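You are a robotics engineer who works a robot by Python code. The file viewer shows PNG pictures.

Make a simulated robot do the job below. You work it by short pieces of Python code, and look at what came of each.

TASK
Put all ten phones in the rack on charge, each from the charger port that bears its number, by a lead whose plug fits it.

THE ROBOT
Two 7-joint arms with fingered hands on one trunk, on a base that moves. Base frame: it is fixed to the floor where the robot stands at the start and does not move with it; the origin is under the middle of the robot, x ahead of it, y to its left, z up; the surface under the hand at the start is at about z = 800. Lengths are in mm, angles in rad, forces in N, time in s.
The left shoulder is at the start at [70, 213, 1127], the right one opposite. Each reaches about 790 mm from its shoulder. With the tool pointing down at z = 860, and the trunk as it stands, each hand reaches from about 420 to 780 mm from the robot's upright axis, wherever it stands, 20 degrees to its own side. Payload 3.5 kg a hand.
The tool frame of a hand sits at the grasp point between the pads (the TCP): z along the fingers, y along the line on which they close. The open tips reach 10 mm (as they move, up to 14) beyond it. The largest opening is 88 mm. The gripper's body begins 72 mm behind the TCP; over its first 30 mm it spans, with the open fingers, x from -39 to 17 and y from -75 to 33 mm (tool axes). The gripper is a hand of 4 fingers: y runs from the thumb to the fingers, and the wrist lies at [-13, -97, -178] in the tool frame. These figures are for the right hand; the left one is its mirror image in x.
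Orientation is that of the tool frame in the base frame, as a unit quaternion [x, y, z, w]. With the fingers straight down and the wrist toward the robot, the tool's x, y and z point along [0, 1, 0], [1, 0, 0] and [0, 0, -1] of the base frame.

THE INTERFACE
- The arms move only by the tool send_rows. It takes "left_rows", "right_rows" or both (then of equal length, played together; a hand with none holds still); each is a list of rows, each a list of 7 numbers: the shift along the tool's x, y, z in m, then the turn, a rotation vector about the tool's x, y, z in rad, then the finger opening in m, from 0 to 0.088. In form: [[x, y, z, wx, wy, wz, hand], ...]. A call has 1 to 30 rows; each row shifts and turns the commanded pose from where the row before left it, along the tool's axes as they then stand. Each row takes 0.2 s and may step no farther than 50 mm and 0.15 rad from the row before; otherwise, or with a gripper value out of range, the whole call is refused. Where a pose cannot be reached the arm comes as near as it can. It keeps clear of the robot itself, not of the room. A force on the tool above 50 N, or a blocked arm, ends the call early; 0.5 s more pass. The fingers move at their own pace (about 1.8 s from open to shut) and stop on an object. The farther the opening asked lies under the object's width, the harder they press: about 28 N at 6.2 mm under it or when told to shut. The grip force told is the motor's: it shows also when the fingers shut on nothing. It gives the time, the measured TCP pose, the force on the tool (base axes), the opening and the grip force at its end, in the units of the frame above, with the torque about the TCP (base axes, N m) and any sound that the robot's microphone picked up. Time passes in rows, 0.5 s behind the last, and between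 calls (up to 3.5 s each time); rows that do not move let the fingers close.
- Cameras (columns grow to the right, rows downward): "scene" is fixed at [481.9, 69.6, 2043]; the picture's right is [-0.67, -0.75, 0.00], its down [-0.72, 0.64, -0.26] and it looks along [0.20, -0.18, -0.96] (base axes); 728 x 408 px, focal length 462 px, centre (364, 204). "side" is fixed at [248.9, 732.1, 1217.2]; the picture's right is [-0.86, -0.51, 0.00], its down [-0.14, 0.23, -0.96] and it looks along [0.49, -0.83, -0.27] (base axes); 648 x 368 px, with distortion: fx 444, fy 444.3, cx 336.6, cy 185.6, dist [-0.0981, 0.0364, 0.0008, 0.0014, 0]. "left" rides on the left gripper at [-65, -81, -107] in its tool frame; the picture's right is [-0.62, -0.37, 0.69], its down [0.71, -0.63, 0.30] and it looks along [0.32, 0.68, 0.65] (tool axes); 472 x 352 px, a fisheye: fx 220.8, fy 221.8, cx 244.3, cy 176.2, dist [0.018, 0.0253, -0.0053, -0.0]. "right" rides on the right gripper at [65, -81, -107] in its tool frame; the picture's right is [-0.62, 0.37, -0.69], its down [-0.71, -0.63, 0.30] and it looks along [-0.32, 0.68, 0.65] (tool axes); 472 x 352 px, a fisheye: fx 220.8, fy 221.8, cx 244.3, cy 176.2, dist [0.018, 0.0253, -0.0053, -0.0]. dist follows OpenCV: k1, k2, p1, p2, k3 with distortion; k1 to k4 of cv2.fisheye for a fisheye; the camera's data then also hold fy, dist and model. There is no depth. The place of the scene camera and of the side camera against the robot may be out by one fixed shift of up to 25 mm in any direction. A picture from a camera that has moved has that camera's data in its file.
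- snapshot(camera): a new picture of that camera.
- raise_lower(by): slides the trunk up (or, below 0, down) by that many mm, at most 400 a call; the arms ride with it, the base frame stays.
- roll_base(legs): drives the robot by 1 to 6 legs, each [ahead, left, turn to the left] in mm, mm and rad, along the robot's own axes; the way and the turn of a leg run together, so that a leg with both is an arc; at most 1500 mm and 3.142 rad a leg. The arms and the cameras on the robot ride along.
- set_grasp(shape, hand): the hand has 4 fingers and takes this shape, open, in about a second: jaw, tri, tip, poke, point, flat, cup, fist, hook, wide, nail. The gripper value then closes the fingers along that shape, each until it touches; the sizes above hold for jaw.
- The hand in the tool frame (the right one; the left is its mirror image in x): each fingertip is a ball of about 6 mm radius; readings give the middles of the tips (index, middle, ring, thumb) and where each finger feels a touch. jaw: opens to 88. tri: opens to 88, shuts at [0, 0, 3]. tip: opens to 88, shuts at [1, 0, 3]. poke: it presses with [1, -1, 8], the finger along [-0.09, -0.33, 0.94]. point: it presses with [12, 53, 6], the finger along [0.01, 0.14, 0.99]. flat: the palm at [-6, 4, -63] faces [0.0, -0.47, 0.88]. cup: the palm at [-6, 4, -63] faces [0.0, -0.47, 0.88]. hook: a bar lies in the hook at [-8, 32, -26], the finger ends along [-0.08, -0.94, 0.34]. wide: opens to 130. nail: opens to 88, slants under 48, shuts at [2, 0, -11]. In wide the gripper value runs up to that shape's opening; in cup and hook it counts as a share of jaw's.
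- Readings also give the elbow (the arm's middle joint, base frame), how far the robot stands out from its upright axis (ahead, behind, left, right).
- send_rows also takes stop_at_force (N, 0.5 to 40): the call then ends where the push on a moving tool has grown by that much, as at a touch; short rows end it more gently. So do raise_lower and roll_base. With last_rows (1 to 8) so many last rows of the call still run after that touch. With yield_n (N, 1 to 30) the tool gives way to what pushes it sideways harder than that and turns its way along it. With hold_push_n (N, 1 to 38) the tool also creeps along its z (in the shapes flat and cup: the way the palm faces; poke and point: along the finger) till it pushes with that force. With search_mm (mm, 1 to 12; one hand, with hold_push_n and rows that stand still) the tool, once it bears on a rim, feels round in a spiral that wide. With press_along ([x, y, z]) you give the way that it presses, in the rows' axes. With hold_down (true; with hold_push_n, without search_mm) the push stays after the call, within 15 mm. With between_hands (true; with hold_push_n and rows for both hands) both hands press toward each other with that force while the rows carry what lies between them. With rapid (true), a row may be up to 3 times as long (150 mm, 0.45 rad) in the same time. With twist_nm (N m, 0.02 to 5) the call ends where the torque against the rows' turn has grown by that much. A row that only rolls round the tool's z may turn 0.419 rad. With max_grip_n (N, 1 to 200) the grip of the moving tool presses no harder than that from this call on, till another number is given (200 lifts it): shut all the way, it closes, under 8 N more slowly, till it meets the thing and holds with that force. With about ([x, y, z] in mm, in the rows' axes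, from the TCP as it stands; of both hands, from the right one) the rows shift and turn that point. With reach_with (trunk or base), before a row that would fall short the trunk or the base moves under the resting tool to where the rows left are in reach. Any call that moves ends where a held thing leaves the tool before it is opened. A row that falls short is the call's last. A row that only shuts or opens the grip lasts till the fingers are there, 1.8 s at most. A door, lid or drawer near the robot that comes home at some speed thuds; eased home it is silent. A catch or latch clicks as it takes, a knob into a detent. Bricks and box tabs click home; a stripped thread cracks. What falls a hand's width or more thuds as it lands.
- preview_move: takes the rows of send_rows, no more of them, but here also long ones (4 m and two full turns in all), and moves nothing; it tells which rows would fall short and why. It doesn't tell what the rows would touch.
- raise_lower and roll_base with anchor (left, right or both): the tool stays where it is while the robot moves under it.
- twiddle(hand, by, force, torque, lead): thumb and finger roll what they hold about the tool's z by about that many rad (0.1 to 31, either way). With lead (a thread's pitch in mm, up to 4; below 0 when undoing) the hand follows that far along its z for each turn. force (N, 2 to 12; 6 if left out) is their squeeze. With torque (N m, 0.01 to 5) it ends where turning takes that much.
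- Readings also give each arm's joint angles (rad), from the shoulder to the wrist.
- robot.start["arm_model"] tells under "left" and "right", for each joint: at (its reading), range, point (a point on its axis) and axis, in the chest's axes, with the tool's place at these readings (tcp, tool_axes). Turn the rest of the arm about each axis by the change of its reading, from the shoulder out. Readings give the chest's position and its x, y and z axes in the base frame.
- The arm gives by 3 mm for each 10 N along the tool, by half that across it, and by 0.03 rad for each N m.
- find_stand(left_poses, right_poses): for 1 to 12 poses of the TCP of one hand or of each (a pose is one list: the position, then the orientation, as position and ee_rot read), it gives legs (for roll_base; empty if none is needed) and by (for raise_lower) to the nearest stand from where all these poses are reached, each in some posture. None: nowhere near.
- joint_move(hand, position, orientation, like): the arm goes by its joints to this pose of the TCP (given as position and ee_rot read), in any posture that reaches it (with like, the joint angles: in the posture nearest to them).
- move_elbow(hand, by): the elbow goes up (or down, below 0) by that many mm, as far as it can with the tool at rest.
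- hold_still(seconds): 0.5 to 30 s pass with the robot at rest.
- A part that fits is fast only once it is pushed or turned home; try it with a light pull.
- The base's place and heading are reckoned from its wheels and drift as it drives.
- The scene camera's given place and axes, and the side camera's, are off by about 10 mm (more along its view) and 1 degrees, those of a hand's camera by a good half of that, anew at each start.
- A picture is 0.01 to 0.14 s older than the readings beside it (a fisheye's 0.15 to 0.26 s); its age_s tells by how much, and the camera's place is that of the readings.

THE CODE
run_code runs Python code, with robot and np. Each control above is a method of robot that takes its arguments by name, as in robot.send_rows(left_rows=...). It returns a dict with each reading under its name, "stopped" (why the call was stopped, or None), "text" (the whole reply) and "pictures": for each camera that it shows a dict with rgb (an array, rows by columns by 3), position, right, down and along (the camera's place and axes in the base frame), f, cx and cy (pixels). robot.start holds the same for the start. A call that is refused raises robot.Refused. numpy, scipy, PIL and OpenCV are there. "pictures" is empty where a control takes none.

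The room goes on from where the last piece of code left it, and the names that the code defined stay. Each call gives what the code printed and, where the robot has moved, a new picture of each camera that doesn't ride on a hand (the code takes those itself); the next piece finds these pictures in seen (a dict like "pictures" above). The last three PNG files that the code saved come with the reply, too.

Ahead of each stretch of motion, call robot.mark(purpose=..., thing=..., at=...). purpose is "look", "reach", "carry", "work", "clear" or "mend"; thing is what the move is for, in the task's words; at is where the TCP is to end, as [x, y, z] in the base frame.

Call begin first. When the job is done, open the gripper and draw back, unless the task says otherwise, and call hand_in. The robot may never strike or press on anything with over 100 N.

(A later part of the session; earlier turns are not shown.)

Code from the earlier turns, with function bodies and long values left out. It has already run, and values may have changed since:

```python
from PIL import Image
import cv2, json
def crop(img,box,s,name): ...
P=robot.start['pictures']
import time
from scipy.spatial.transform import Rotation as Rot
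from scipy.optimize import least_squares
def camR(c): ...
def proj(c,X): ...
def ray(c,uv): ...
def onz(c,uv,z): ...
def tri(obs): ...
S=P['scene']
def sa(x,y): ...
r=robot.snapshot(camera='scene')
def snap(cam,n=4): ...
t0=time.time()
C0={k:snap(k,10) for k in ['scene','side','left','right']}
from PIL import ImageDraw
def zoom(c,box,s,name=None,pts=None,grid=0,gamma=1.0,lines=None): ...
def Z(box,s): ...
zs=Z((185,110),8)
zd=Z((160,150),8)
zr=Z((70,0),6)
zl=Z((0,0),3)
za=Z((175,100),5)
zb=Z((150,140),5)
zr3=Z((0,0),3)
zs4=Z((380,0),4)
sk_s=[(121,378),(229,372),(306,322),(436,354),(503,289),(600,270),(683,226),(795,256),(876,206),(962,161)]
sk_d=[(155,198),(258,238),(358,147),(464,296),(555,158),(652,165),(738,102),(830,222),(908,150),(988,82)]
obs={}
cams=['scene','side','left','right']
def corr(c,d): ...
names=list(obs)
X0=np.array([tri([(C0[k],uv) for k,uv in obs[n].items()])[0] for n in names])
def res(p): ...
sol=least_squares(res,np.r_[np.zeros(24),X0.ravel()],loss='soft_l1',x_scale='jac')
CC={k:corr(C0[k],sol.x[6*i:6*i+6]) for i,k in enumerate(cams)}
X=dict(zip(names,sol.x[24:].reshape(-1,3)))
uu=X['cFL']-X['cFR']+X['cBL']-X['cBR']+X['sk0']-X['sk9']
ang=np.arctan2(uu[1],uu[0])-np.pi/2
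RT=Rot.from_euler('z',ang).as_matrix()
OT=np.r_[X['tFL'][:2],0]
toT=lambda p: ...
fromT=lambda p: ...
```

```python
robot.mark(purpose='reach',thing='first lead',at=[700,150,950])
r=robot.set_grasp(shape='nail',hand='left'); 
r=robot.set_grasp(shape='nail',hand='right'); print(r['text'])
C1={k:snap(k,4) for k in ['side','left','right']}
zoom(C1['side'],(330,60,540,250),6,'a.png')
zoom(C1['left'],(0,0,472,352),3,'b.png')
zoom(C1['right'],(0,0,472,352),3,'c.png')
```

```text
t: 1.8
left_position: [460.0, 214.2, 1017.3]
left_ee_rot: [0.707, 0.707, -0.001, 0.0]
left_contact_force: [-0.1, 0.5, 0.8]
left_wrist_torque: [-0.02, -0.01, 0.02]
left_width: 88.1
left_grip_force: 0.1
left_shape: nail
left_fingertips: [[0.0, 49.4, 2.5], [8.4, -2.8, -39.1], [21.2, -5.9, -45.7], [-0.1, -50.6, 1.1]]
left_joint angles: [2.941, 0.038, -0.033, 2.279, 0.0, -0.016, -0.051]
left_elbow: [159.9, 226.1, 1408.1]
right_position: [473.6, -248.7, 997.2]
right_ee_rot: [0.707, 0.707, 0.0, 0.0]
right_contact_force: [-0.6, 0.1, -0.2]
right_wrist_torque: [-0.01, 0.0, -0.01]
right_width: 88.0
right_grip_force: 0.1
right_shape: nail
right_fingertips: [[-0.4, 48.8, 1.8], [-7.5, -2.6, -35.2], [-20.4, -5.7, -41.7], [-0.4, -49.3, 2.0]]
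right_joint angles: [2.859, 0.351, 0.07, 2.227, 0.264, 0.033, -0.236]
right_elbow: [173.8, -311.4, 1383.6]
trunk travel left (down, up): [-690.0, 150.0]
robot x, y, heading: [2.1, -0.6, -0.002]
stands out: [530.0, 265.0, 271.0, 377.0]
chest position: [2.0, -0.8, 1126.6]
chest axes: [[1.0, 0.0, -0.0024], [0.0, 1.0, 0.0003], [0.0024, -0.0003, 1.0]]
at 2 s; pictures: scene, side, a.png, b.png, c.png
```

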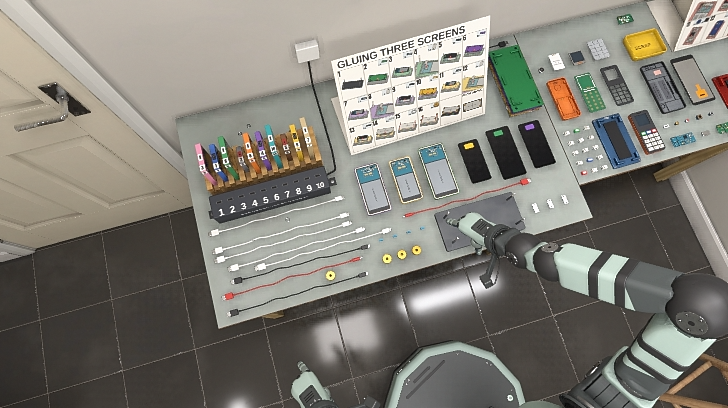

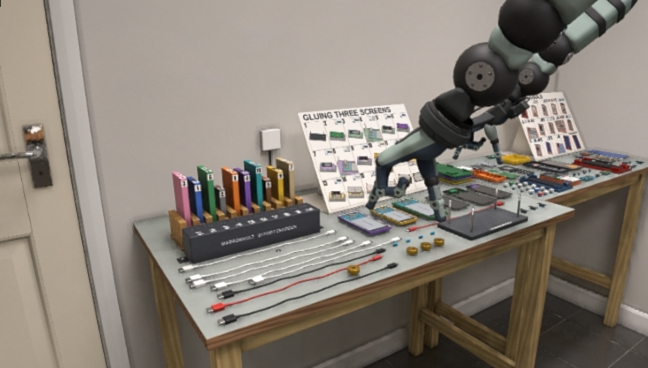

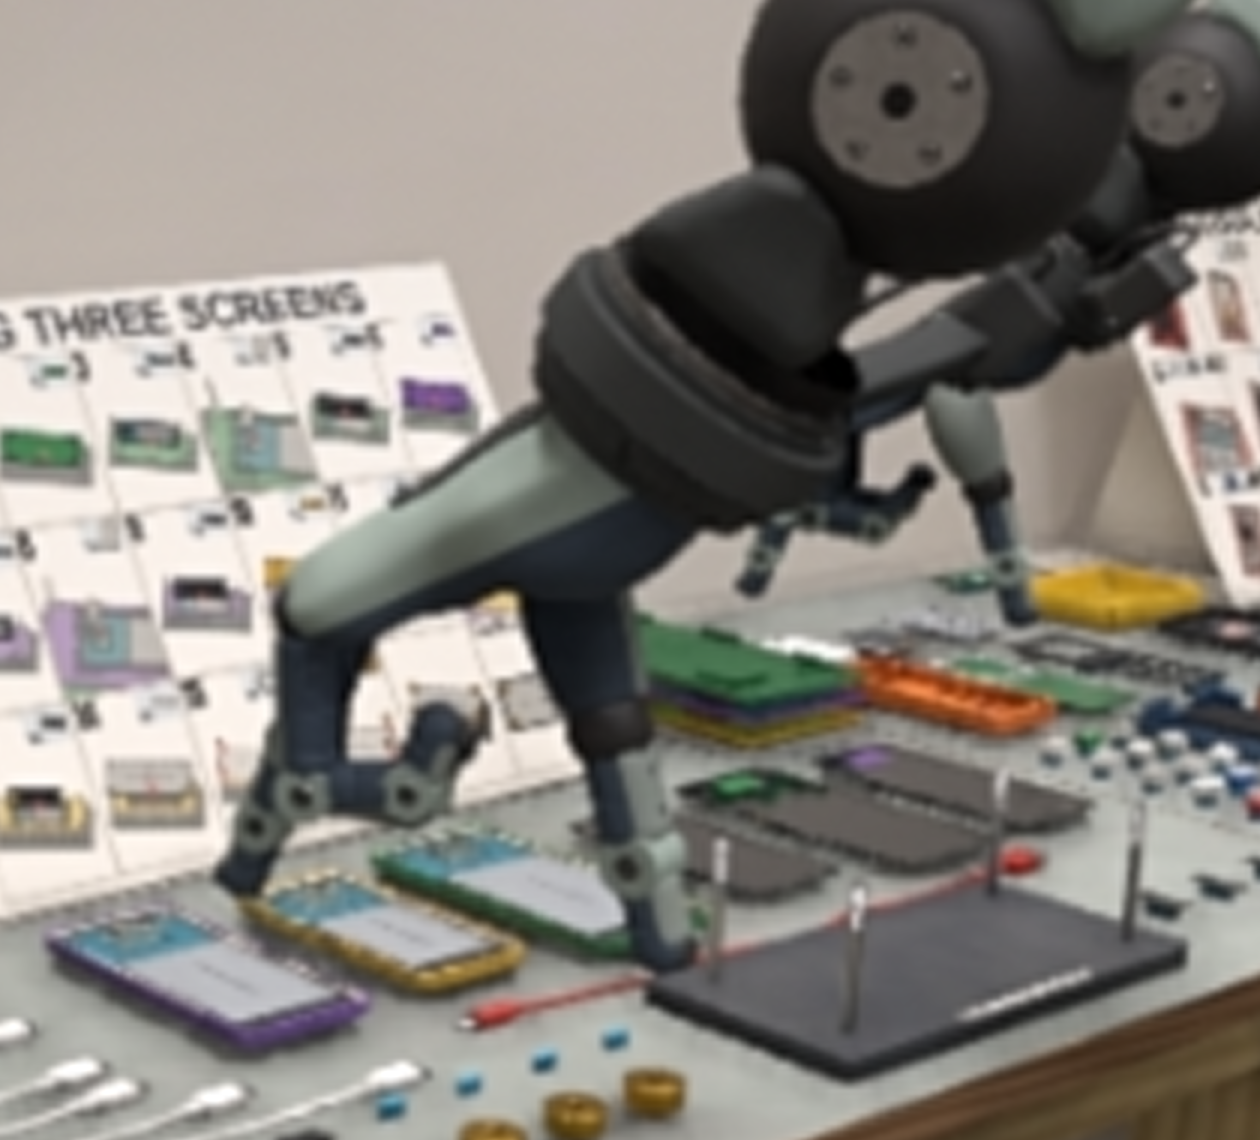

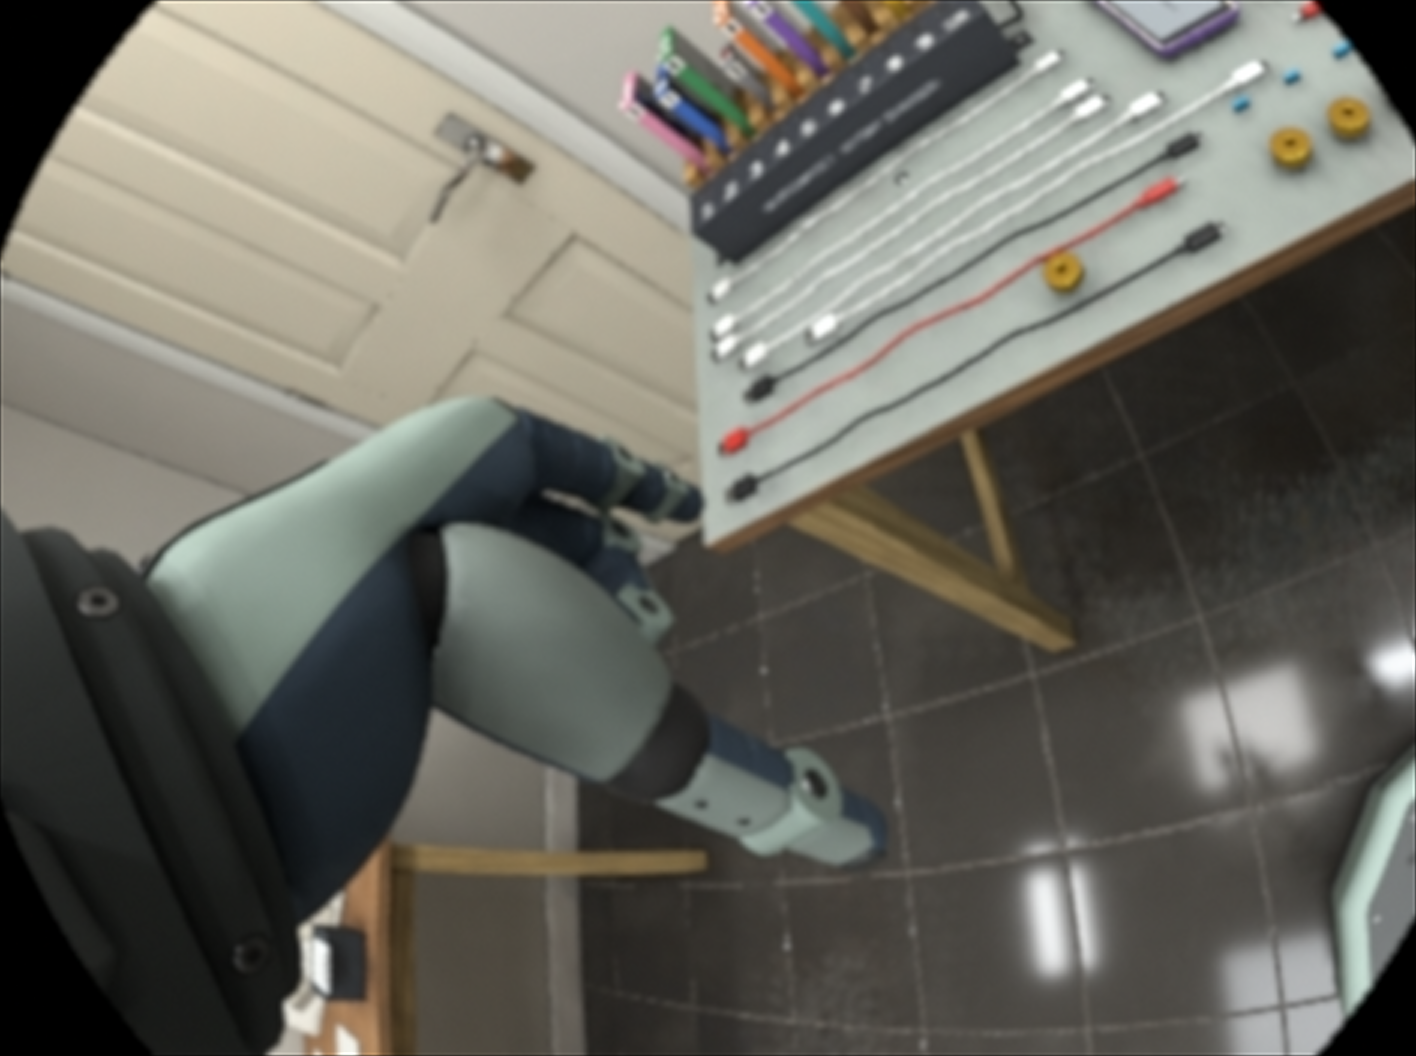

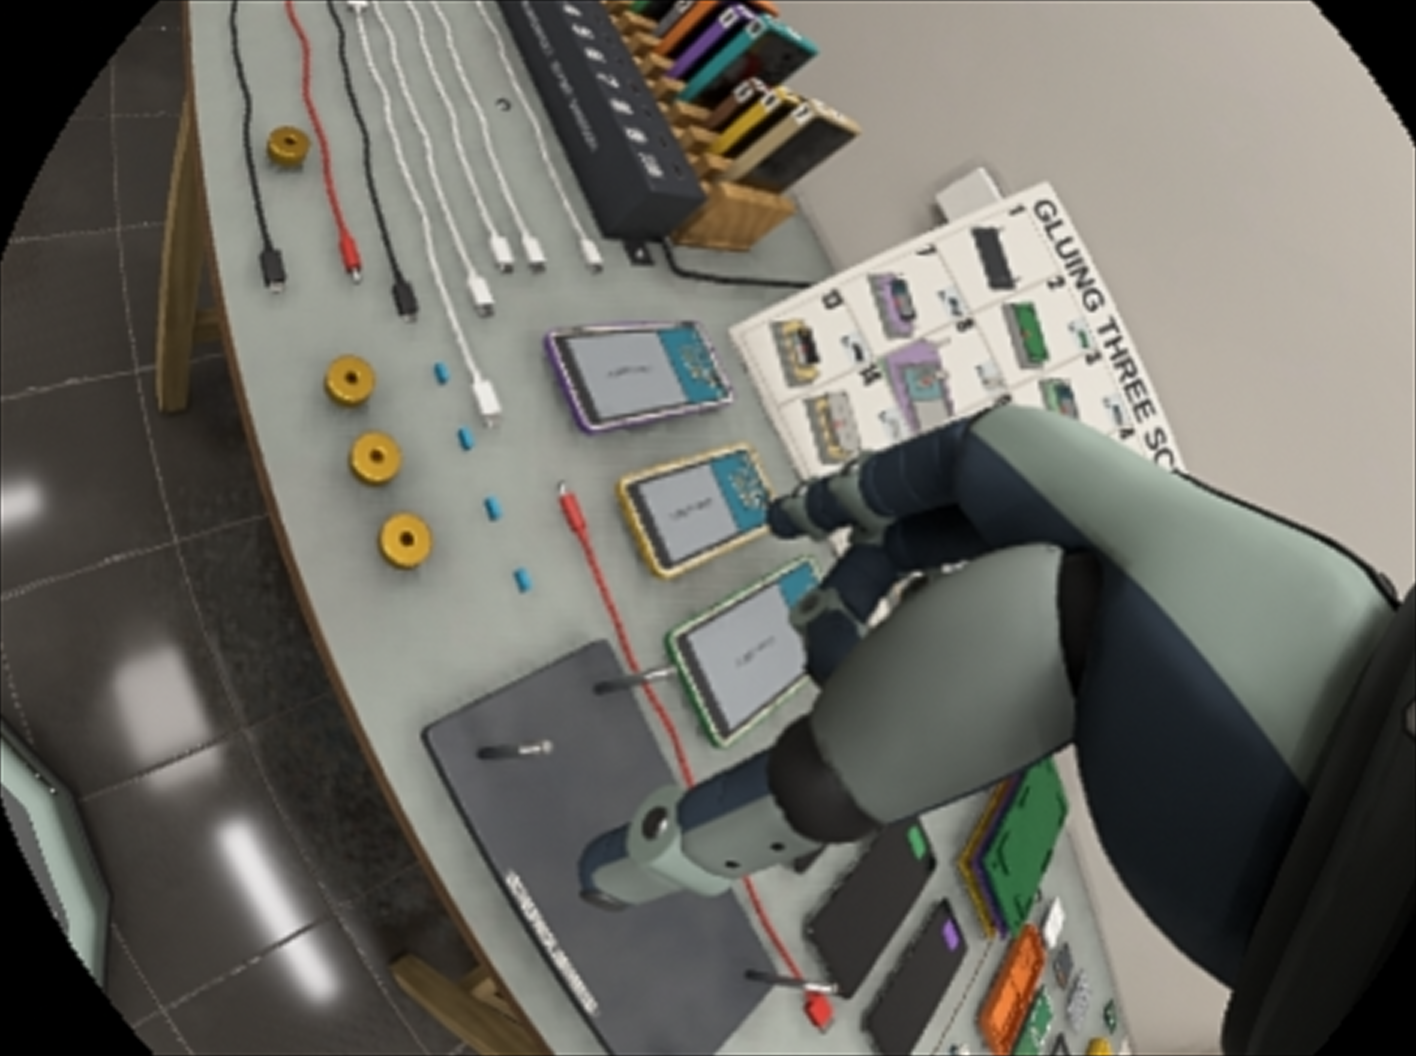

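```python
def pose(r,h): return np.array(r[h+'_position'],float),Rot.from_quat(r[h+'_ee_rot']).as_matrix()
ST=r
pL,RL=pose(r,'left')
cs=dict(CC['side']); z6=Z((330,60),6)
def toolpt(c,uv,p,R,x):
    o=(c['position']-p)@R; d=ray(c,uv)[0]@R; return o+d*(x-o[0])/d[0]
for n,uv,x in [('ringPIP',(302,795),28),('ringDIP',(405,795),28),('ringMCP',(300,610),25),('ringtip',(445,722),21),('idxDIP',(255,828),6),('idxtip',(243,872),0),('thIP',(625,865),7),('thtip',(660,940),0),('thMCP',(610,730),0),('disc',(690,390),13),('discL',(535,350),13),('discR',(830,490),13),('cam',(1140,290),-68),('wrist',(890,120),13)]:
    print(n,toolpt(cs,z6(*uv),pL,RL,x))
AM=robot.start['arm_model']
def fk(h,q,full=False):
    m=AM[h]; R=np.eye(3); t=np.zeros(3); pts=[];axs=[]
    for i in range(7):
        a=np.array(m['axis'][i]);a=a/np.linalg.norm(a);p=np.array(m['point'][i])
        pts.append(R@p+t);axs.append(R@a)
        Ri=Rot.from_rotvec(a*(q[i]-m['at'][i])).as_matrix()
        t=t+R@(p-Ri@p);R=R@Ri
    Rt=R@Rot.from_matrix(np.array(m['tool_axes']).T).as_matrix();pt=R@np.array(m['tcp'])+t
    return (pt,Rt,np.array(pts),np.array(axs)) if full else (pt,Rt)
def ik(h,p,R,q0,iters=80,pull=0.02,qref=None):
    rg=np.array(AM[h]['range']);q=np.array(q0,float);mid=rg.mean(1) if qref is None else np.array(qref)
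    for it in range(iters):
        pt,Rt,pts,axs=fk(h,q,True)
        e=np.r_[(p-pt)/300,Rot.from_matrix(R@Rt.T).as_rotvec()]
        J=np.r_[np.cross(axs,pt-pts).T/300,axs.T]
        Jp=J.T@np.linalg.inv(J@J.T+1e-3*np.eye(6))
        g=np.zeros(7); lo=q-rg[:,0];hi=rg[:,1]-q
        g+=np.maximum(0.5-lo,0)-np.maximum(0.5-hi,0)
        dq=Jp@e+(np.eye(7)-Jp@J)@(0.3*g+pull*(mid-q))*(it<iters-10)
        dq*=min(1,0.3/max(1e-9,np.abs(dq).max()))
        q=np.clip(q+dq,rg[:,0],rg[:,1])
    pt,Rt,pts,axs=fk(h,q,True)
    return q,np.linalg.norm(p-pt),np.linalg.norm(Rot.from_matrix(R@Rt.T).as_rotvec()),np.minimum(q-rg[:,0],rg[:,1]-q).min(),pts
for h in ['left','right']:
    print(fk(h,r[h+'_joint angles'])[0]+r['chest position'],r[h+'_position'])
    pt,Rt,pts,axs=fk(h,AM[h]['at'],True); print((pts-pt)@Rt, axs@Rt)
```

```text
ringPIP [ 28.    18.39 -29.33]
ringDIP [ 28.    -4.9  -32.54]
ringMCP [ 25.    20.86 -68.25]
ringtip [ 21.   -10.43 -47.13]
idxDIP [  6.    39.94 -13.06]
idxtip [ 0.   45.75 -0.18]
thIP [  7.   -45.6  -17.68]
thtip [  0.   -51.78  -0.14]
thMCP [  0.   -38.73 -44.07]
disc [  13.    -56.07 -117.39]
discL [  13.    -24.16 -123.36]
discR [  13.    -84.36 -100.11]
cam [ -68.   -126.26 -133.28]
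wrist [  13.    -91.39 -169.37]
[ 456.75  213.46 1018.97] [460.0, 214.2, 1017.3]
[[ -69.14 -387.09 -108.94]
 [  -1.64 -387.09 -108.97]
 [   1.82 -369.46 -195.61]
 [  10.94 -300.01 -392.05]
 [  12.61 -141.21 -234.84]
 [  12.63  -96.83 -177.77]
 [  12.65  -63.69 -133.85]] [[-1.    0.    0.  ]
 [ 0.   -0.98 -0.2 ]
 [-0.04 -0.2   0.98]
 [ 1.   -0.04  0.03]
 [ 0.05  0.79 -0.61]
 [-1.    0.04 -0.03]
 [-0.   -0.6  -0.8 ]]
[ 470.35 -248.27  999.24] [473.6, -248.7, 997.2]
[[ 103.16 -400.23 -129.67]
 [  35.66 -400.22 -129.64]
 [   5.02 -377.01 -209.44]
 [ -64.45 -294.91 -388.09]
 [ -13.25 -138.3  -237.12]
 [ -12.61  -96.82 -177.86]
 [ -12.68  -63.69 -133.94]] [[-1.    0.    0.  ]
 [ 0.    0.96  0.28]
 [-0.35  0.26 -0.9 ]
 [ 0.94  0.03 -0.35]
 [ 0.23 -0.8   0.56]
 [-0.97 -0.19  0.14]
 [ 0.    0.6   0.8 ]]
at 2 s; pictures: none, as the robot has not moved
```

```python
D=np.radians
def Rz(a): return Rot.from_euler('z',a).as_matrix()
def ori(yaw,lean):
    "tool y = Rz(yaw)*X ; fingers point down, tipped by lean toward Rz(yaw)*Y"
    y=np.array([1.,0,0]);z=np.array([0,np.sin(lean),-np.cos(lean)]);x=np.cross(y,z)
    return Rz(yaw)@np.array([x,y,z]).T
poses={'left':[((26,-45,812),ori(0,D(45))),((250,-40,812),ori(0,D(45))),((140,-130,812),ori(0,D(45))),((315,-83,880),ori(D(90),D(-45))),((315,-348,880),ori(D(90),D(-45))),((250,0,1000),ori(0,D(-45))),((250,-150,1000),ori(D(0),D(-45)))],
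'right':[((26,-392,812),ori(0,D(-70))),((250,-390,812),ori(0,D(-52))),((140,-490,812),ori(0,D(-52))),((396,-83,990),ori(0,D(38))),((396,-348,990),ori(0,D(38))),((396,-170,945),ori(0,D(20)))]}
def evalstand(bx,by,hd,hz,verbose=False):
    out=[]
    for h in poses:
        for p,R in poses[h]:
            pc=Rz(-hd)@(np.array(p)-[bx,by,hz]);Rc=Rz(-hd)@R
            q,ep,er,mg,pts=ik(h,pc,Rc,AM[h]['at'],iters=40,pull=0.0)
            out.append(mg-ep/50-er*3)
            if verbose: print(h,p,q,round(ep,1),round(er,3),round(mg,2),'elbow',Rz(hd)@pts[3]+[bx,by,hz])
    return np.array(out)
t0=time.time();resu=[]
for bx in [-300,-360]:
  for by in [-250,-350,-450]:
    for hd in [0,D(12),D(25)]:
      for hz in [1126,1230]:
        o=evalstand(bx,by,hd,hz);resu.append((o.min(),bx,by,round(np.degrees(hd)),hz,o))
resu.sort(key=lambda a:-a[0])
for a in resu[:15]: print(a)
print(time.time()-t0)
print(proj(CC['side'],C1['left']['position']),z6(1140,290))
```

```text
(np.float64(-4.9387339479447085), -300, -350, 0, 1126, array([-0.  ,  0.44,  0.11,  0.4 , -2.74,  0.48,  0.47, -4.94, -2.44, -0.54, -3.67,  0.5 , -2.57]))
(np.float64(-5.229990012713152), -300, -450, 25, 1126, array([ 0.31,  0.29,  0.23,  0.26, -5.23,  0.02,  0.69, -3.98, -0.79, -0.02, -0.29,  0.7 ,  0.14]))
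(np.float64(-5.386335200922678), -360, -350, 0, 1126, array([ 0.16,  0.4 ,  0.2 ,  0.4 , -5.39,  0.78,  0.66, -4.96, -5.21, -0.08, -3.41,  0.12, -2.43]))
(np.float64(-5.749064558094442), -300, -450, 25, 1230, array([ 0.34,  0.16,  0.3 ,  0.18, -3.43, -0.19,  0.66, -5.75, -2.1 , -0.06, -0.45,  0.85,  0.03]))
(np.float64(-5.827960561946142), -300, -450, 12, 1126, array([ 0.2 ,  0.43,  0.28,  0.44, -1.62,  0.68,  0.74, -5.83, -4.48, -0.98, -2.74,  0.55, -1.78]))
(np.float64(-5.8873415720672115), -360, -450, 12, 1126, array([ 0.39,  0.35,  0.35,  0.36, -5.03, -0.15,  0.88, -5.89, -2.56, -0.51, -2.65,  0.46, -2.03]))
(np.float64(-6.264367489302263), -300, -350, 12, 1126, array([-0.  ,  0.34,  0.03,  0.26, -6.26,  0.81,  0.68, -3.48, -0.31, -0.01, -0.11,  0.79,  0.13]))
(np.float64(-6.413315759960558), -360, -250, 0, 1126, array([-0.  ,  0.24, -0.02,  0.16, -6.41,  0.67,  0.67, -3.09, -0.13,  0.15, -1.15,  0.18, -0.81]))
(np.float64(-6.874069667496435), -300, -350, 0, 1230, array([ 0.01,  0.4 ,  0.12,  0.4 , -4.91,  0.85,  0.78, -6.87, -5.39, -0.67, -3.73,  0.49, -2.6 ]))
(np.float64(-7.507278641663092), -300, -450, 0, 1126, array([ 0.07,  0.48,  0.33,  0.5 ,  0.02,  0.71,  0.46, -7.51, -7.47, -2.35, -6.49,  0.28, -5.34]))
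(np.float64(-7.783413273433962), -360, -450, 0, 1126, array([ 0.25,  0.46,  0.42,  0.5 , -0.32,  0.48,  0.71, -7.78, -5.8 , -2.14, -6.13, -0.58, -5.05]))
(np.float64(-7.8134207665068836), -300, -250, 0, 1126, array([-0.81,  0.23, -0.11,  0.18, -7.81,  0.46,  0.52, -3.42, -0.01,  0.06, -0.35,  0.71,  0.11]))
(np.float64(-7.938661864392995), -300, -450, 12, 1230, array([ 0.22,  0.38,  0.29,  0.43, -2.71,  0.49,  0.88, -7.94, -2.68, -1.34, -2.84,  0.54, -2.15]))
(np.float64(-8.136485875316007), -360, -250, 0, 1230, array([-0.  ,  0.16,  0.02,  0.12, -8.14,  0.91,  0.76, -3.71, -1.13,  0.17, -1.42,  0.11, -1.1 ]))
(np.float64(-8.187115489053275), -300, -350, 12, 1230, array([ 0.  ,  0.28,  0.08,  0.26, -8.19,  0.85,  0.78, -5.  , -1.48, -0.01, -0.34,  0.78,  0.07]))
4.962007761001587
[[481.58 127.12]] [519.58 107.92]
at 2 s; pictures: none, as the robot has not moved
```

```python
def rv(a,t):
    K=np.array([[0,-a[2],a[1]],[a[2],0,-a[0]],[-a[1],a[0],0]]);return np.eye(3)+np.sin(t)*K+(1-np.cos(t))*K@K
_AM={h:(np.array([np.array(a)/np.linalg.norm(a) for a in AM[h]['axis']]),np.array(AM[h]['point']),np.array(AM[h]['at']),Rot.from_matrix(np.array(AM[h]['tool_axes']).T).as_matrix(),np.array(AM[h]['tcp'])) for h in AM}
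def fk(h,q,full=False):
    A,Pp,at,R0,t0=_AM[h];R=np.eye(3);t=np.zeros(3);pts=np.zeros((7,3));axs=np.zeros((7,3))
    for i in range(7):
        pts[i]=R@Pp[i]+t;axs[i]=R@A[i];Ri=rv(A[i],q[i]-at[i]);t=t+R@(Pp[i]-Ri@Pp[i]);R=R@Ri
    return (R@t0+t,R@R0,pts,axs) if full else (R@t0+t,R@R0)
for h in AM:
    pt,Rt,pts,axs=fk(h,np.zeros(7),True);print(h,'zero pose',pts,axs,pt,Rt,sep='\n')
rng=np.random.default_rng(0)
def ikall(h,p,R,n=16):
    rg=np.array(AM[h]['range']);out=[]
    for k in range(n):
        q0=AM[h]['at'] if k==0 else rng.uniform(rg[:,0]*0.8,rg[:,1]*0.8)
        s=ik(h,p,R,q0,iters=50,pull=0)
        if s[1]<1 and s[2]<0.01: out.append(s)
    return out
bx,by,hd,hz=-300,-350,D(10),1126
for h in poses:
    for p,R in poses[h]:
        pc=Rz(-hd)@(np.array(p)-[bx,by,hz]);Rc=Rz(-hd)@R
        o=ikall(h,pc,Rc);print(h,p,len(o))
        for s in sorted(o,key=lambda s:-s[3])[:3]: print('   ',s[0],round(s[3],2),Rz(hd)@s[4][3]+[bx,by,hz])
```

```text
left
zero pose
[[  67.3   145.8     0.3 ]
 [  67.3   213.3     0.26]
 [  67.5   213.24  -88.22]
 [  39.06  213.15 -294.82]
 [  68.53  213.14 -516.33]
 [  68.71  213.08 -588.63]
 [  68.88  213.09 -643.65]]
[[ 0. -1.  0.]
 [ 1.  0.  0.]
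 [-0.  0.  1.]
 [ 0.  1. -0.]
 [ 1. -0.  0.]
 [-0. -1.  0.]
 [-0.  0.  1.]]
[  39.57  200.4  -788.95]
[[-0.   0.8 -0.6]
 [ 1.  -0.  -0. ]
 [-0.  -0.6 -0.8]]
right
zero pose
[[  67.3  -145.      0.4 ]
 [  67.29 -212.5     0.44]
 [  67.53 -212.55  -88.13]
 [  39.09 -212.56 -294.71]
 [  68.58 -212.62 -516.23]
 [  68.74 -212.61 -588.57]
 [  68.91 -212.68 -643.59]]
[[ 0. -1.  0.]
 [-1. -0. -0.]
 [ 0. -0. -1.]
 [ 0.  1. -0.]
 [-1.  0. -0.]
 [ 0. -1.  0.]
 [ 0. -0. -1.]]
[  39.52 -200.02 -788.95]
[[ 0.   0.8 -0.6]
 [ 1.  -0.  -0. ]
 [-0.  -0.6 -0.8]]
left (26, -45, 812) 9
    [ 1.34  0.82  0.9   2.38 -0.4   1.93 -2.2 ] 0.08 [-100.64  104.99 1058.9 ]
    [ 1.43  0.76  0.76  2.38 -0.54  1.93 -2.22] 0.08 [ -83.68   95.71 1074.07]
    [ 1.49  0.7   0.66  2.38 -0.64  1.94 -2.24] 0.07 [ -70.52   86.45 1085.17]
left (250, -40, 812) 9
    [ 0.88  0.5   2.    1.55  0.15  1.52 -2.53] 0.48 [-77.56  25.79 962.49]
    [ 0.88  0.5   2.    1.55  0.12  1.52 -2.55] 0.45 [-77.98  25.7  961.91]
    [ 1.04  0.43  1.98  1.41  1.08  1.44 -1.65] 0.38 [-44.53  12.49 996.3 ]
left (140, -130, 812) 8
    [ 0.84  0.49  1.77  1.94  0.09  1.92 -2.35] 0.09 [-84.37  19.27 949.13]
    [ 0.67  0.41  2.08  1.92  0.58  1.94 -2.12] 0.07 [-104.23   -3.43  915.17]
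    [ 1.9  -0.36  0.57  1.83  1.31  0.36  0.18] 0.04 [   9.75 -198.52 1191.55]
left (315, -83, 880) 9
    [ 0.99  0.31  1.84  1.37 -0.97  1.63 -1.43] 0.38 [-39.32 -23.45 973.52]
    [ 1.87 -0.07  0.62  1.32  1.15  0.34  1.55] 0.32 [  18.11 -116.69 1191.91]
    [ 1.89 -0.1   0.58  1.33  1.12  0.31  1.57] 0.3 [  17.5  -122.84 1195.28]
left (315, -348, 880) 3
    [ 1.1  -0.39  1.8   0.78 -0.16  1.72 -0.56] 0.01 [ -13.53 -223.73 1014.03]
    [ 1.12 -0.39  1.9   0.77  0.25  1.71 -0.22] 0.01 [  -9.75 -222.49 1021.99]
    [ 1.1  -0.4   1.79  0.77 -0.21  1.72 -0.6 ] 0.01 [ -14.14 -224.85 1013.6 ]
left (250, 0, 1000) 9
    [ 1.97  0.95  0.97  1.31  0.34 -0.66 -0.63] 1.0 [-130.49  125.98 1186.05]
    [ 1.78  0.98  1.35  1.27  0.64 -0.6  -0.83] 0.83 [-128.12  129.53 1159.19]
    [ 2.2   0.69  0.19  1.29 -0.52 -0.63 -0.06] 0.76 [-102.41   87.25 1240.73]
left (250, -150, 1000) 8
    [ 1.72  0.87  1.46  1.63  0.59 -0.2  -0.56] 0.88 [ -99.88  112.29 1155.  ]
    [ 1.8   0.86  1.33  1.64  0.51 -0.22 -0.51] 0.87 [-100.79  110.93 1168.51]
    [ 2.08  0.77  0.85  1.66  0.17 -0.26 -0.32] 0.85 [ -99.37   94.11 1221.49]
right (26, -392, 812) 0
right (250, -390, 812) 3
    [ 0.94  0.18  1.84  1.36  0.1   2.   -2.31] 0.01 [  47.7  -531.72  959.52]
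    [ 1.    0.19  1.69  1.35 -0.2   2.   -2.5 ] 0.01 [  54.13 -532.14  969.32]
    [ 0.89  0.16  1.98  1.34  0.4   2.01 -2.11] 0.0 [  41.09 -525.38  950.92]
right (140, -490, 812) 7
    [ 1.85 -0.4   0.47  1.91  1.4   0.07  0.46] 0.0 [  39.96 -376.45 1176.89]
    [ 1.85 -0.4   0.47  1.91  1.4   0.07  0.46] 0.0 [  39.95 -376.46 1176.91]
    [ 1.85 -0.4   0.47  1.91  1.4   0.07  0.46] 0.0 [  39.96 -376.45 1176.89]
right (396, -83, 990) 0
right (396, -348, 990) 8
    [ 1.97  0.52  0.93  1.29  0.38 -0.12 -0.17] 0.92 [  74.36 -628.24 1215.02]
    [ 2.14  0.34  0.45  1.31 -0.   -0.17  0.17] 0.74 [  66.08 -588.96 1257.06]
    [ 1.66  0.6   1.56  1.22  0.76  0.05 -0.54] 0.71 [  82.8  -643.06 1150.83]
right (396, -170, 945) 5
    [ 1.77 -0.35  0.4   0.44  0.41 -0.53  0.23] 0.05 [  53.18 -390.77 1154.76]
    [ 1.78 -0.35  0.35  0.47  0.36 -0.53  0.3 ] 0.05 [  53.29 -391.68 1158.63]
    [ 1.79 -0.35  0.34  0.47  0.35 -0.53  0.31] 0.05 [  53.27 -391.77 1159.16]
at 2 s; pictures: none, as the robot has not moved
```

```python
def fkb(h,q):
    A,Pp,at,R0,t0=_AM[h];N=len(q);R=np.tile(np.eye(3),(N,1,1));t=np.zeros((N,3));pts=np.zeros((N,7,3));axs=np.zeros((N,7,3))
    for i in range(7):
        a=A[i];K=np.array([[0,-a[2],a[1]],[a[2],0,-a[0]],[-a[1],a[0],0]]);th=q[:,i]-at[i]
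        pts[:,i]=R@Pp[i]+t;axs[:,i]=R@a
        Ri=np.eye(3)+np.sin(th)[:,None,None]*K+(1-np.cos(th))[:,None,None]*(K@K)
        t=t+np.einsum('nij,nj->ni',R,Pp[i]-Ri@Pp[i]);R=R@Ri
    return R@t0+t,R@R0,pts,axs
def ikb(h,p,R,q0,iters=50):
    rg=np.array(AM[h]['range']);q=np.array(q0,float)
    for it in range(iters):
        pt,Rt,pts,axs=fkb(h,q)
        e=np.c_[(p-pt)/300,Rot.from_matrix(R@Rt.transpose(0,2,1)).as_rotvec()]
        J=np.concatenate([np.cross(axs,pt[:,None]-pts)/300,axs],2).transpose(0,2,1)
        Jp=J.transpose(0,2,1)@np.linalg.inv(J@J.transpose(0,2,1)+1e-3*np.eye(6))
        g=(np.maximum(0.5-(q-rg[:,0]),0)-np.maximum(0.5-(rg[:,1]-q),0))*0.5*(it<iters-8)
        dq=np.einsum('nij,nj->ni',Jp,e)+g-np.einsum('nij,nj->ni',Jp@J,g)
        dq*=np.minimum(1,0.3/np.maximum(1e-9,np.abs(dq).max(1)))[:,None]
        q=np.clip(q+dq,rg[:,0],rg[:,1])
    pt,Rt,pts,axs=fkb(h,q)
    err=np.linalg.norm(p-pt,axis=1)/300+np.linalg.norm(Rot.from_matrix(R@Rt.transpose(0,2,1)).as_rotvec(),axis=1)
    return q,err,np.minimum(q-rg[:,0],rg[:,1]-q).min(1),pts
seeds=[[2.2,0.3,0.3,1.7,0,0,0],[1.8,0,0.5,1.7,1.2,0.3,0.3],[1.8,0.8,1.2,1.6,0,0,0],[2.3,0.3,-0.3,1.6,-0.8,0,-0.5]]
def reachmap(h,R,z,xs,ys,seeds=seeds):
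    g=np.array([[x,y,z] for x in xs for y in ys],float);best=np.full(len(g),-1.)
    for s in seeds:
        q,err,mg,pts=ikb(h,g,np.tile(R,(len(g),1,1)),np.tile(s,(len(g),1)))
        ok=(err<0.01)&(pts[:,3,2]>-60);best=np.maximum(best,np.where(ok,mg,-1))
    return best.reshape(len(xs),len(ys))
xs=np.arange(750,249,-50);ys=np.arange(500,-601,-50)
def show(title,m):
    print(title);print('     '+' '.join('%4d'%y for y in ys))
    for x,row in zip(xs,m): print('%4d '%x+' '.join('   .' if v<0 else '%4d'%(v*100) for v in row))
for hz in [1126,1270]:
    show('R pick inward 52 hz%d'%hz,reachmap('right',ori(0,D(-52)),812-hz,xs,ys))
    show('R pick inward 35 hz%d'%hz,reachmap('right',ori(0,D(-35)),812-hz,xs,ys))
    show('R insert phone outward 38',reachmap('right',ori(0,D(38)),985-hz,xs,ys))
    show('L insert A lean 50',reachmap('left',ori(D(90),D(-50)),880-hz,xs,ys))
```

```text
22   38   50   63   52   45   40   39   43   46   55   66   68   67   64   65   73    .
 450    .    .    .    .    4   20   36   49   44   33   25   20   19   22   28   38   48   54   47   39   40   55   52
 400    .    .    .    .    0   14   29   43   28   15    6    1    0    2    9   19   32   46   44   39   26   30   50
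 350    .    .    .    .    .    5   18   29   12    .    .    .    .    .    .    2   17   34   49   49   49   13   29
 300    .    .    .    .    .    .    6   17    0    .    .    .    .    .    .    .    4   22   42   48   49   49   43
 250    .    .    .    .    .    .    .    3    .    .    .    .    .    .    .    .    .   14   27   32   40   49   49
L insert A lean 50
      500  450  400  350  300  250  200  150  100   50    0  -50 -100 -150 -200 -250 -300 -350 -400 -450 -500 -550 -600
 750   34   45   58   61   59   50   47    .    .    .    .    .    .    .    .    .    .    .    .    .    .    .    .
 700   90   78   66   54   47   39   29   19    .    .    .    .    .    .    .    .    .    .    .    .    .    .    .
 650   88   73   58   48   48   38   27   16    5    0    .    .    .    .    .    .    .    .    .    .    .    .    .
 600   86   68   49   49   44   34   23   12    0    .    .    .    .    .    .    .    .    .    .    .    .    .    .
 550   75   62   49   49   39   28   17    6    .    .    .    .    .    .    .    .    .    .    .    .    .    .    .
 500   56   48   41   37   32   21   10    0    .    .    .    .    .    .    .    .    .    .    .    .    .    .    .
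 450   39   30   22   18   17   12    3    .    .    .    .    .    .    .    .    .    .    .    .    .    .    .    .
 400   25   16    6    0    0    .    .    .    .    .    .    .    .    .    .    .    .    .    .    .    .    .    .
 350   15    2    .    .    .    .    .    .    .    .    .    .    .    .    .    .    .    .    .    .    .    .    .
 300    6    .    .    .    .    .    .    .    .    .    .    .    .    .    .    .    .    .    .    .    .    .    .
 250    1    .    .    .    .    .    .    .    .    .    .    .    .    .    .    .    .    .    .    .    .    .    .
R pick inward 52 hz1270
      500  450  400  350  300  250  200  150  100   50    0  -50 -100 -150 -200 -250 -300 -350 -400 -450 -500 -550 -600
 750    .    .    .    .    .    .    .    .    .    .    .    .    .    .    .    .    .    .    .    .    .    .    .
 700    .    .    .    .    .    .    .    .    .    .    .    .    .    .    .    .    .    .    .    .    .    .    .
 650    .    .    .    .    .    .    .    .    .    .    .    .    .    .    .    .    .    .    .    .    .    .    .
 600    .    .    .    .    .    .    .    .    .    .    .    .    .    .    .    .    .    .    .    .    .    .    .
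 550    .    .    .    .    .    .    .    .    .    .    .    .    .    .    .    .    .    .    .    .    .    .    .
 500    .    .    .    .    .    .    .    .    .    .    .    .    .    .    .    .    .    .    .    .    .    .    .
 450    .    .    .    .    .    .    .    .    .    .    .    .    .    .    .    .    .    .    .    .   91  102    .
 400    .    .    .    .    .    .    .    .    .    .    .    .    .    .    .    .    .    .    .    .   78   95  106
 350    .    .    .    .    .    .    .    .    .    .    .    .    .    .    .    .    .    .    .    .   68   84   99
 300    .    .    .    .    .    .    .    .    .    .    .    .    .    .    .    .    .    .    .    .   56   68   82
 250    .    .    .    .    .    .    .    .    .    .    .    .    .    .    .    .    .    .    .    .    .    .    .
R pick inward 35 hz1270
      500  450  400  350  300  250  200  150  100   50    0  -50 -100 -150 -200 -250 -300 -350 -400 -450 -500 -550 -600
 750    .    .    .    .    .    .    .    .    .    .    .    .    .    .    .    .    .    .    .    .    .    .    .
 700    .    .    .    .    .    .    .    .    .    .    .    .    .    .    .    .    .    .    .    .    .    .    .
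 650    .    .    .    .    .    .    .    .    .    .    .    .    .    .    .    .    .    .    .    .    .    .    .
 600    .    .    .    .    .    .    .    .    .    .    .    .    .    .    .    .    .   51   60    .    .    .    .
 550    .    .    .    .    .    .    .    .    .    .    .    .    .    .    .   49   67   80   92  101  107    .    .
 500    .    .    .    .    .    .    .    .    .    .    .    .    .    .    .   46   56   76   97  106  115  118   98
 450    .    .    .    .    .    .    .    .    .    .    .    .    .    .   25   35   49   68   81   87   96  109  120
 400    .    .    .    .    .    .    .    .    .    .    .    .    .    .   16   24   35   55   67   72   81   94  111
 350    .    .    .    .    .    .    .    .    .    .    .    .    .    .    .    .    .    .   56   60   70   83   99
 300    .    .    .    .    .    .    .    .    .    .    .    .    .    .    .    .    .    .   46   54   63   75   80
 250    .    .    .    .    .    .    .    .    .    .    .    .    .    .    .    .    .    .    .    .   41   49   67
R insert phone outward 38
      500  450  400  350  300  250  200  150  100   50    0  -50 -100 -150 -200 -250 -300 -350 -400 -450 -500 -550 -600
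 750    .    .    .    .    .    .    .    .    .    .    .    .    .    .    .    .    .    .    .    .    .    .    .
 700    .    .    .    .    .    .    .    .   16   40   54   66   76   81   73   57    .    .    .    .    .    .    .
 650    .    .    .    .    .    .    .   29   45   57   70   82   93  102  109  105   91   69    .    .    .    .    .
 600    .    .    .    .    .    1   26   42   53   68   81   94   96   98  103  111  122  109   87   48    .    .    .
 550    .    .    .    .    .   17   36   47   60   75   78   74   73   75   81   89   98  111  118   93   53    .    .
 500    .    .    .    .    .    .   40   49   63   64   57   53   54   57   62   67   78   90  107  119   92   40    .
 450    .    .    .    .    .    .   41   49   56   46   39   36   35   38   43   52   60   73   89  104  112   81    .
 400    .    .    .    .    .    .   37   48   41   30   22   19   18   20   26   35   48   58   75   85   91   99   56
 350    .    .    .    .    .    .    .   42   29   16    8    3    1    4   10   20   33   49   63   68   76   78   78
 300    .    .    .    .    .    .    0    3    3    .    .    .    .    .    .    8   22   38   48   53   62   67   77
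 250    .    .    .    .    .    .    .    .    .    .    .    .    .    .    .    .   14   31   37   41   49   63   67
L insert A lean 50
      500  450  400  350  300  250  200  150  100   50    0  -50 -100 -150 -200 -250 -300 -350 -400 -450 -500 -550 -600
 750    .    .    .    .    .    .    .    .    .    .    .    .    .    .    .    .    .    .    .    .    .    .    .
 700    .    .    .    .    .    .    .    .    .    .    .    .    .    .    .    .    .    .    .    .    .    .    .
 650    .   90   80   66    .    .    .    .    .    .    .    .    .    .    .    .    .    .    .    .    .    .    .
 600  114  102   77   54   42   33    .    .    .    .    .    .    .    .    .    .    .    .    .    .    .    .    .
 550  109   98   75   42   37   26   18   10    .    .    .    .    .    .    .    .    .    .    .    .    .    .    .
 500   90   82   49   40   28   20   10    0    .    .    .    .    .    .    .    .    .    .    .    .    .    .    .
 450   75   67   58   24   14    8    3    .    .    .    .    .    .    .    .    .    .    .    .    .    .    .    .
 400   65   56   49    .    .    .    .    .    .    .    .    .    .    .    .    .    .    .    .    .    .    .    .
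 350   53   47   37   25    .    .    .    .    .    .    .    .    .    .    .    .    .    .    .    .    .    .    .
 300   48   35    .    .    .    .    .    .    .    .    .    .    .    .    .    .    .    .    .    .    .    .    .
 250    .    .    .    .    .    .    .    .    .    .    .    .    .    .    .    .    .    .    .    .    .    .    .
at 2 s; pictures: none, as the robot has not moved
```

```python
xs=np.arange(700,299,-50);ys=np.arange(50,-651,-50)
for hz in [1060,1126,1190]:
    show('R pick inward 52 hz%d'%hz,reachmap('right',ori(0,D(-52)),812-hz,xs,ys))
    show('R pick inward 35 hz%d'%hz,reachmap('right',ori(0,D(-35)),812-hz,xs,ys))
```

```text
R pick inward 52 hz1060
       50    0  -50 -100 -150 -200 -250 -300 -350 -400 -450 -500 -550 -600 -650
 700    .    .    .    .    .    .   14   36   45   51   60   54   37    .    .
 650    .    .    .    .    0   18   30   41   50   59   70   81   91   74   38
 600    .    .    .    .    4   16   27   38   49   55   65   75   88  101   92
 550    .    .    .    .    1   13   23   34   45   56   69   79   85   88   93
 500    .    .    .    .    0    8   18   29   40   49   58   64   74   82   85
 450    .    .    .    .    .    2   12   22   33   34   39   48   55   68   81
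 400    .    .    .    .    .    0    4   12   13   15   21   31   40   53   69
 350    .    .    .    .    .    .    0    .    .    .    5   15   26   41   58
 300    .    .    .    .    .    .    .    .    .    .    .    2   16   33   50
R pick inward 35 hz1060
       50    0  -50 -100 -150 -200 -250 -300 -350 -400 -450 -500 -550 -600 -650
 700    .    .    .    .    3   27   42   49   58   67   69   58    .    .    .
 650    .    .    .    9   26   38   49   59   67   76   85   94   86   61    .
 600    .    .    0   14   27   39   49   56   67   76   84   88   94  100   76
 550    .    .    0   13   25   37   48   58   69   73   72   79   79   82   91
 500    .    .    .   10   21   33   44   48   49   51   60   67   65   76   89
 450    .    .    .    5   16   27   29   26   28   33   41   52   61   76   79
 400    .    .    .    0    9   16    9    7    8   14   24   36   46   63   69
 350    .    .    .    .    0    .    .    .    .    .    7   20   34   51   59
 300    .    .    .    .    .    .    .    .    .    .    .    8   24   42   49
R pick inward 52 hz1126
       50    0  -50 -100 -150 -200 -250 -300 -350 -400 -450 -500 -550 -600 -650
 700    .    .    .    .    .    .    .    .    .   38    .    .    .    .    .
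 650    .    .    .    .    .   22   32   42   49   61   71   80   74   49    .
 600    .    .    .    .    8   18   29   38   49   54   68   82   97   96   74
 550    .    .    .    .    2   13   23   34   44   53   63   78   96  111  107
 500    .    .    .    .    .    6   17   27   38   49   65   76   86   99  105
 450    .    .    .    .    .    0    9   19   30   42   53   59   67   80   96
 400    .    .    .    .    .    .    0    9   19   30   36   43   52   65   81
 350    .    .    .    .    .    .    .    0    4   14   22   30   39   53   70
 300    .    .    .    .    .    .    .    .    .    .    9   19   32   46   63
R pick inward 35 hz1126
       50    0  -50 -100 -150 -200 -250 -300 -350 -400 -450 -500 -550 -600 -650
 700    .    .    .    .    .   14   36   46   55   60   56    .    .    .    .
 650    .    .    .    4   28   40   49   58   69   79   88   88   72    .    .
 600    .    .    2   16   28   40   49   56   66   77   89   99  108   90   57
 550    .    .    1   13   25   36   48   55   66   77   86   97  102  107   98
 500    .    .    .    8   20   31   43   55   58   62   69   78   90   93  100
 450    .    .    .    2   12   23   35   38   40   44   50   59   72   87   99
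 400    .    .    .    .    3   13   23   20   21   27   33   44   57   72   90
 350    .    .    .    .    .    0    6    3    5   11   19   30   44   61   80
 300    .    .    .    .    .    .    .    .    .    .    7   21   36   53   69
R pick inward 52 hz1190
       50    0  -50 -100 -150 -200 -250 -300 -350 -400 -450 -500 -550 -600 -650
 700    .    .    .    .    .    .    .    .    .    .    .    .    .    .    .
 650    .    .    .    .    .    .    .    .    .   48    .    .    .    .    .
 600    .    .    .    .    .    .   30   40   49   61   75   88   90    .    .
 550    .    .    .    .    7   16   24   33   44   49   68   88  105  106   85
 500    .    .    .    .    .    8   18   27   37   49   59   88  103  116  113
 450    .    .    .    .    .    0    9   19   28   40   56   75   83   96  113
 400    .    .    .    .    .    .    0    9   19   28   49   62   69   82   98
 350    .    .    .    .    .    .    .    0    6   16   42   48   58   70   87
 300    .    .    .    .    .    .    .    .    .   23   29   39   51   63   79
R pick inward 35 hz1190
       50    0  -50 -100 -150 -200 -250 -300 -350 -400 -450 -500 -550 -600 -650
 700    .    .    .    .    .    .    .    .    .    .    .    .    .    .    .
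 650    .    .    .    .    .   40   47   54   65   74   80   69    .    .    .
 600    .    .    .   19   32   42   51   64   75   87   97  105   90   66    .
 550    .    .    7   17   27   38   49   53   67   82   97  110  120  103   76
 500    .    .    0   10   20   32   42   50   62   77   82   91  103  119  106
 450    .    .    .    2   12   23   34   47   54   58   63   72   85  101  118
 400    .    .    .    .    2   11   22   33   39   42   47   57   70   86  101
 350    .    .    .    .    .    0    7   17   25   29   34   45   59   76   88
 300    .    .    .    .    .    .    .    .   11   17   26   38   51   68   74
at 2 s; pictures: none, as the robot has not moved
```

```python
def rect(c,box,z,s,name=None,gamma=0.85,grid=20,conv=None,pts=None):
    "table-frame top view: image right=-Y, up=+X ; box=(xmin,xmax,ymin,ymax)"
    conv=conv or fromT
    x0,x1,y0,y1=box;W=int((y1-y0)*s);H=int((x1-x0)*s)
    yy=y1-(np.arange(W)+0.5)/s;xx=x1-(np.arange(H)+0.5)/s
    G=np.stack([np.repeat(xx,W),np.tile(yy,H),np.full(W*H,z)],1)
    uv=proj(c,conv(G)).reshape(H,W,2).astype(np.float32)
    o=cv2.remap(np.asarray(c['rgb'],np.float32),uv[...,0],uv[...,1],cv2.INTER_CUBIC)
    im=Image.fromarray((255*(np.clip(o,0,255)/255)**gamma).astype(np.uint8));d=ImageDraw.Draw(im)
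    if grid:
        for y in range(int(np.ceil(y0/grid)*grid),int(y1)+1,grid):
            u=(y1-y)*s;d.line([(u,0),(u,7)],fill=(255,255,0));d.text((u+2,7),str(y),fill=(255,255,0))
        for x in range(int(np.ceil(x0/grid)*grid),int(x1)+1,grid):
            v=(x1-x)*s;d.line([(0,v),(7,v)],fill=(255,255,0));d.text((9,v-5),str(x),fill=(255,255,0))
    if pts is not None:
        for p in pts:
            u=(y1-p[1])*s;v=(x1-p[0])*s;d.line([(u-4,v),(u+4,v)],fill=(255,0,255));d.line([(u,v-4),(u,v+4)],fill=(255,0,255))
    if name: im.save(name)
    return im
rect(CC['scene'],(-10,300,-560,10),812,2.5,'a.png')
rect(CC['right'],(0,280,-600,-340),812,4.5,'b.png')
zoom(C0['side'],(170,255,270,330),13,'c.png',gamma=0.9)
```

```text
at 2 s; pictures: a.png, b.png, c.png
```

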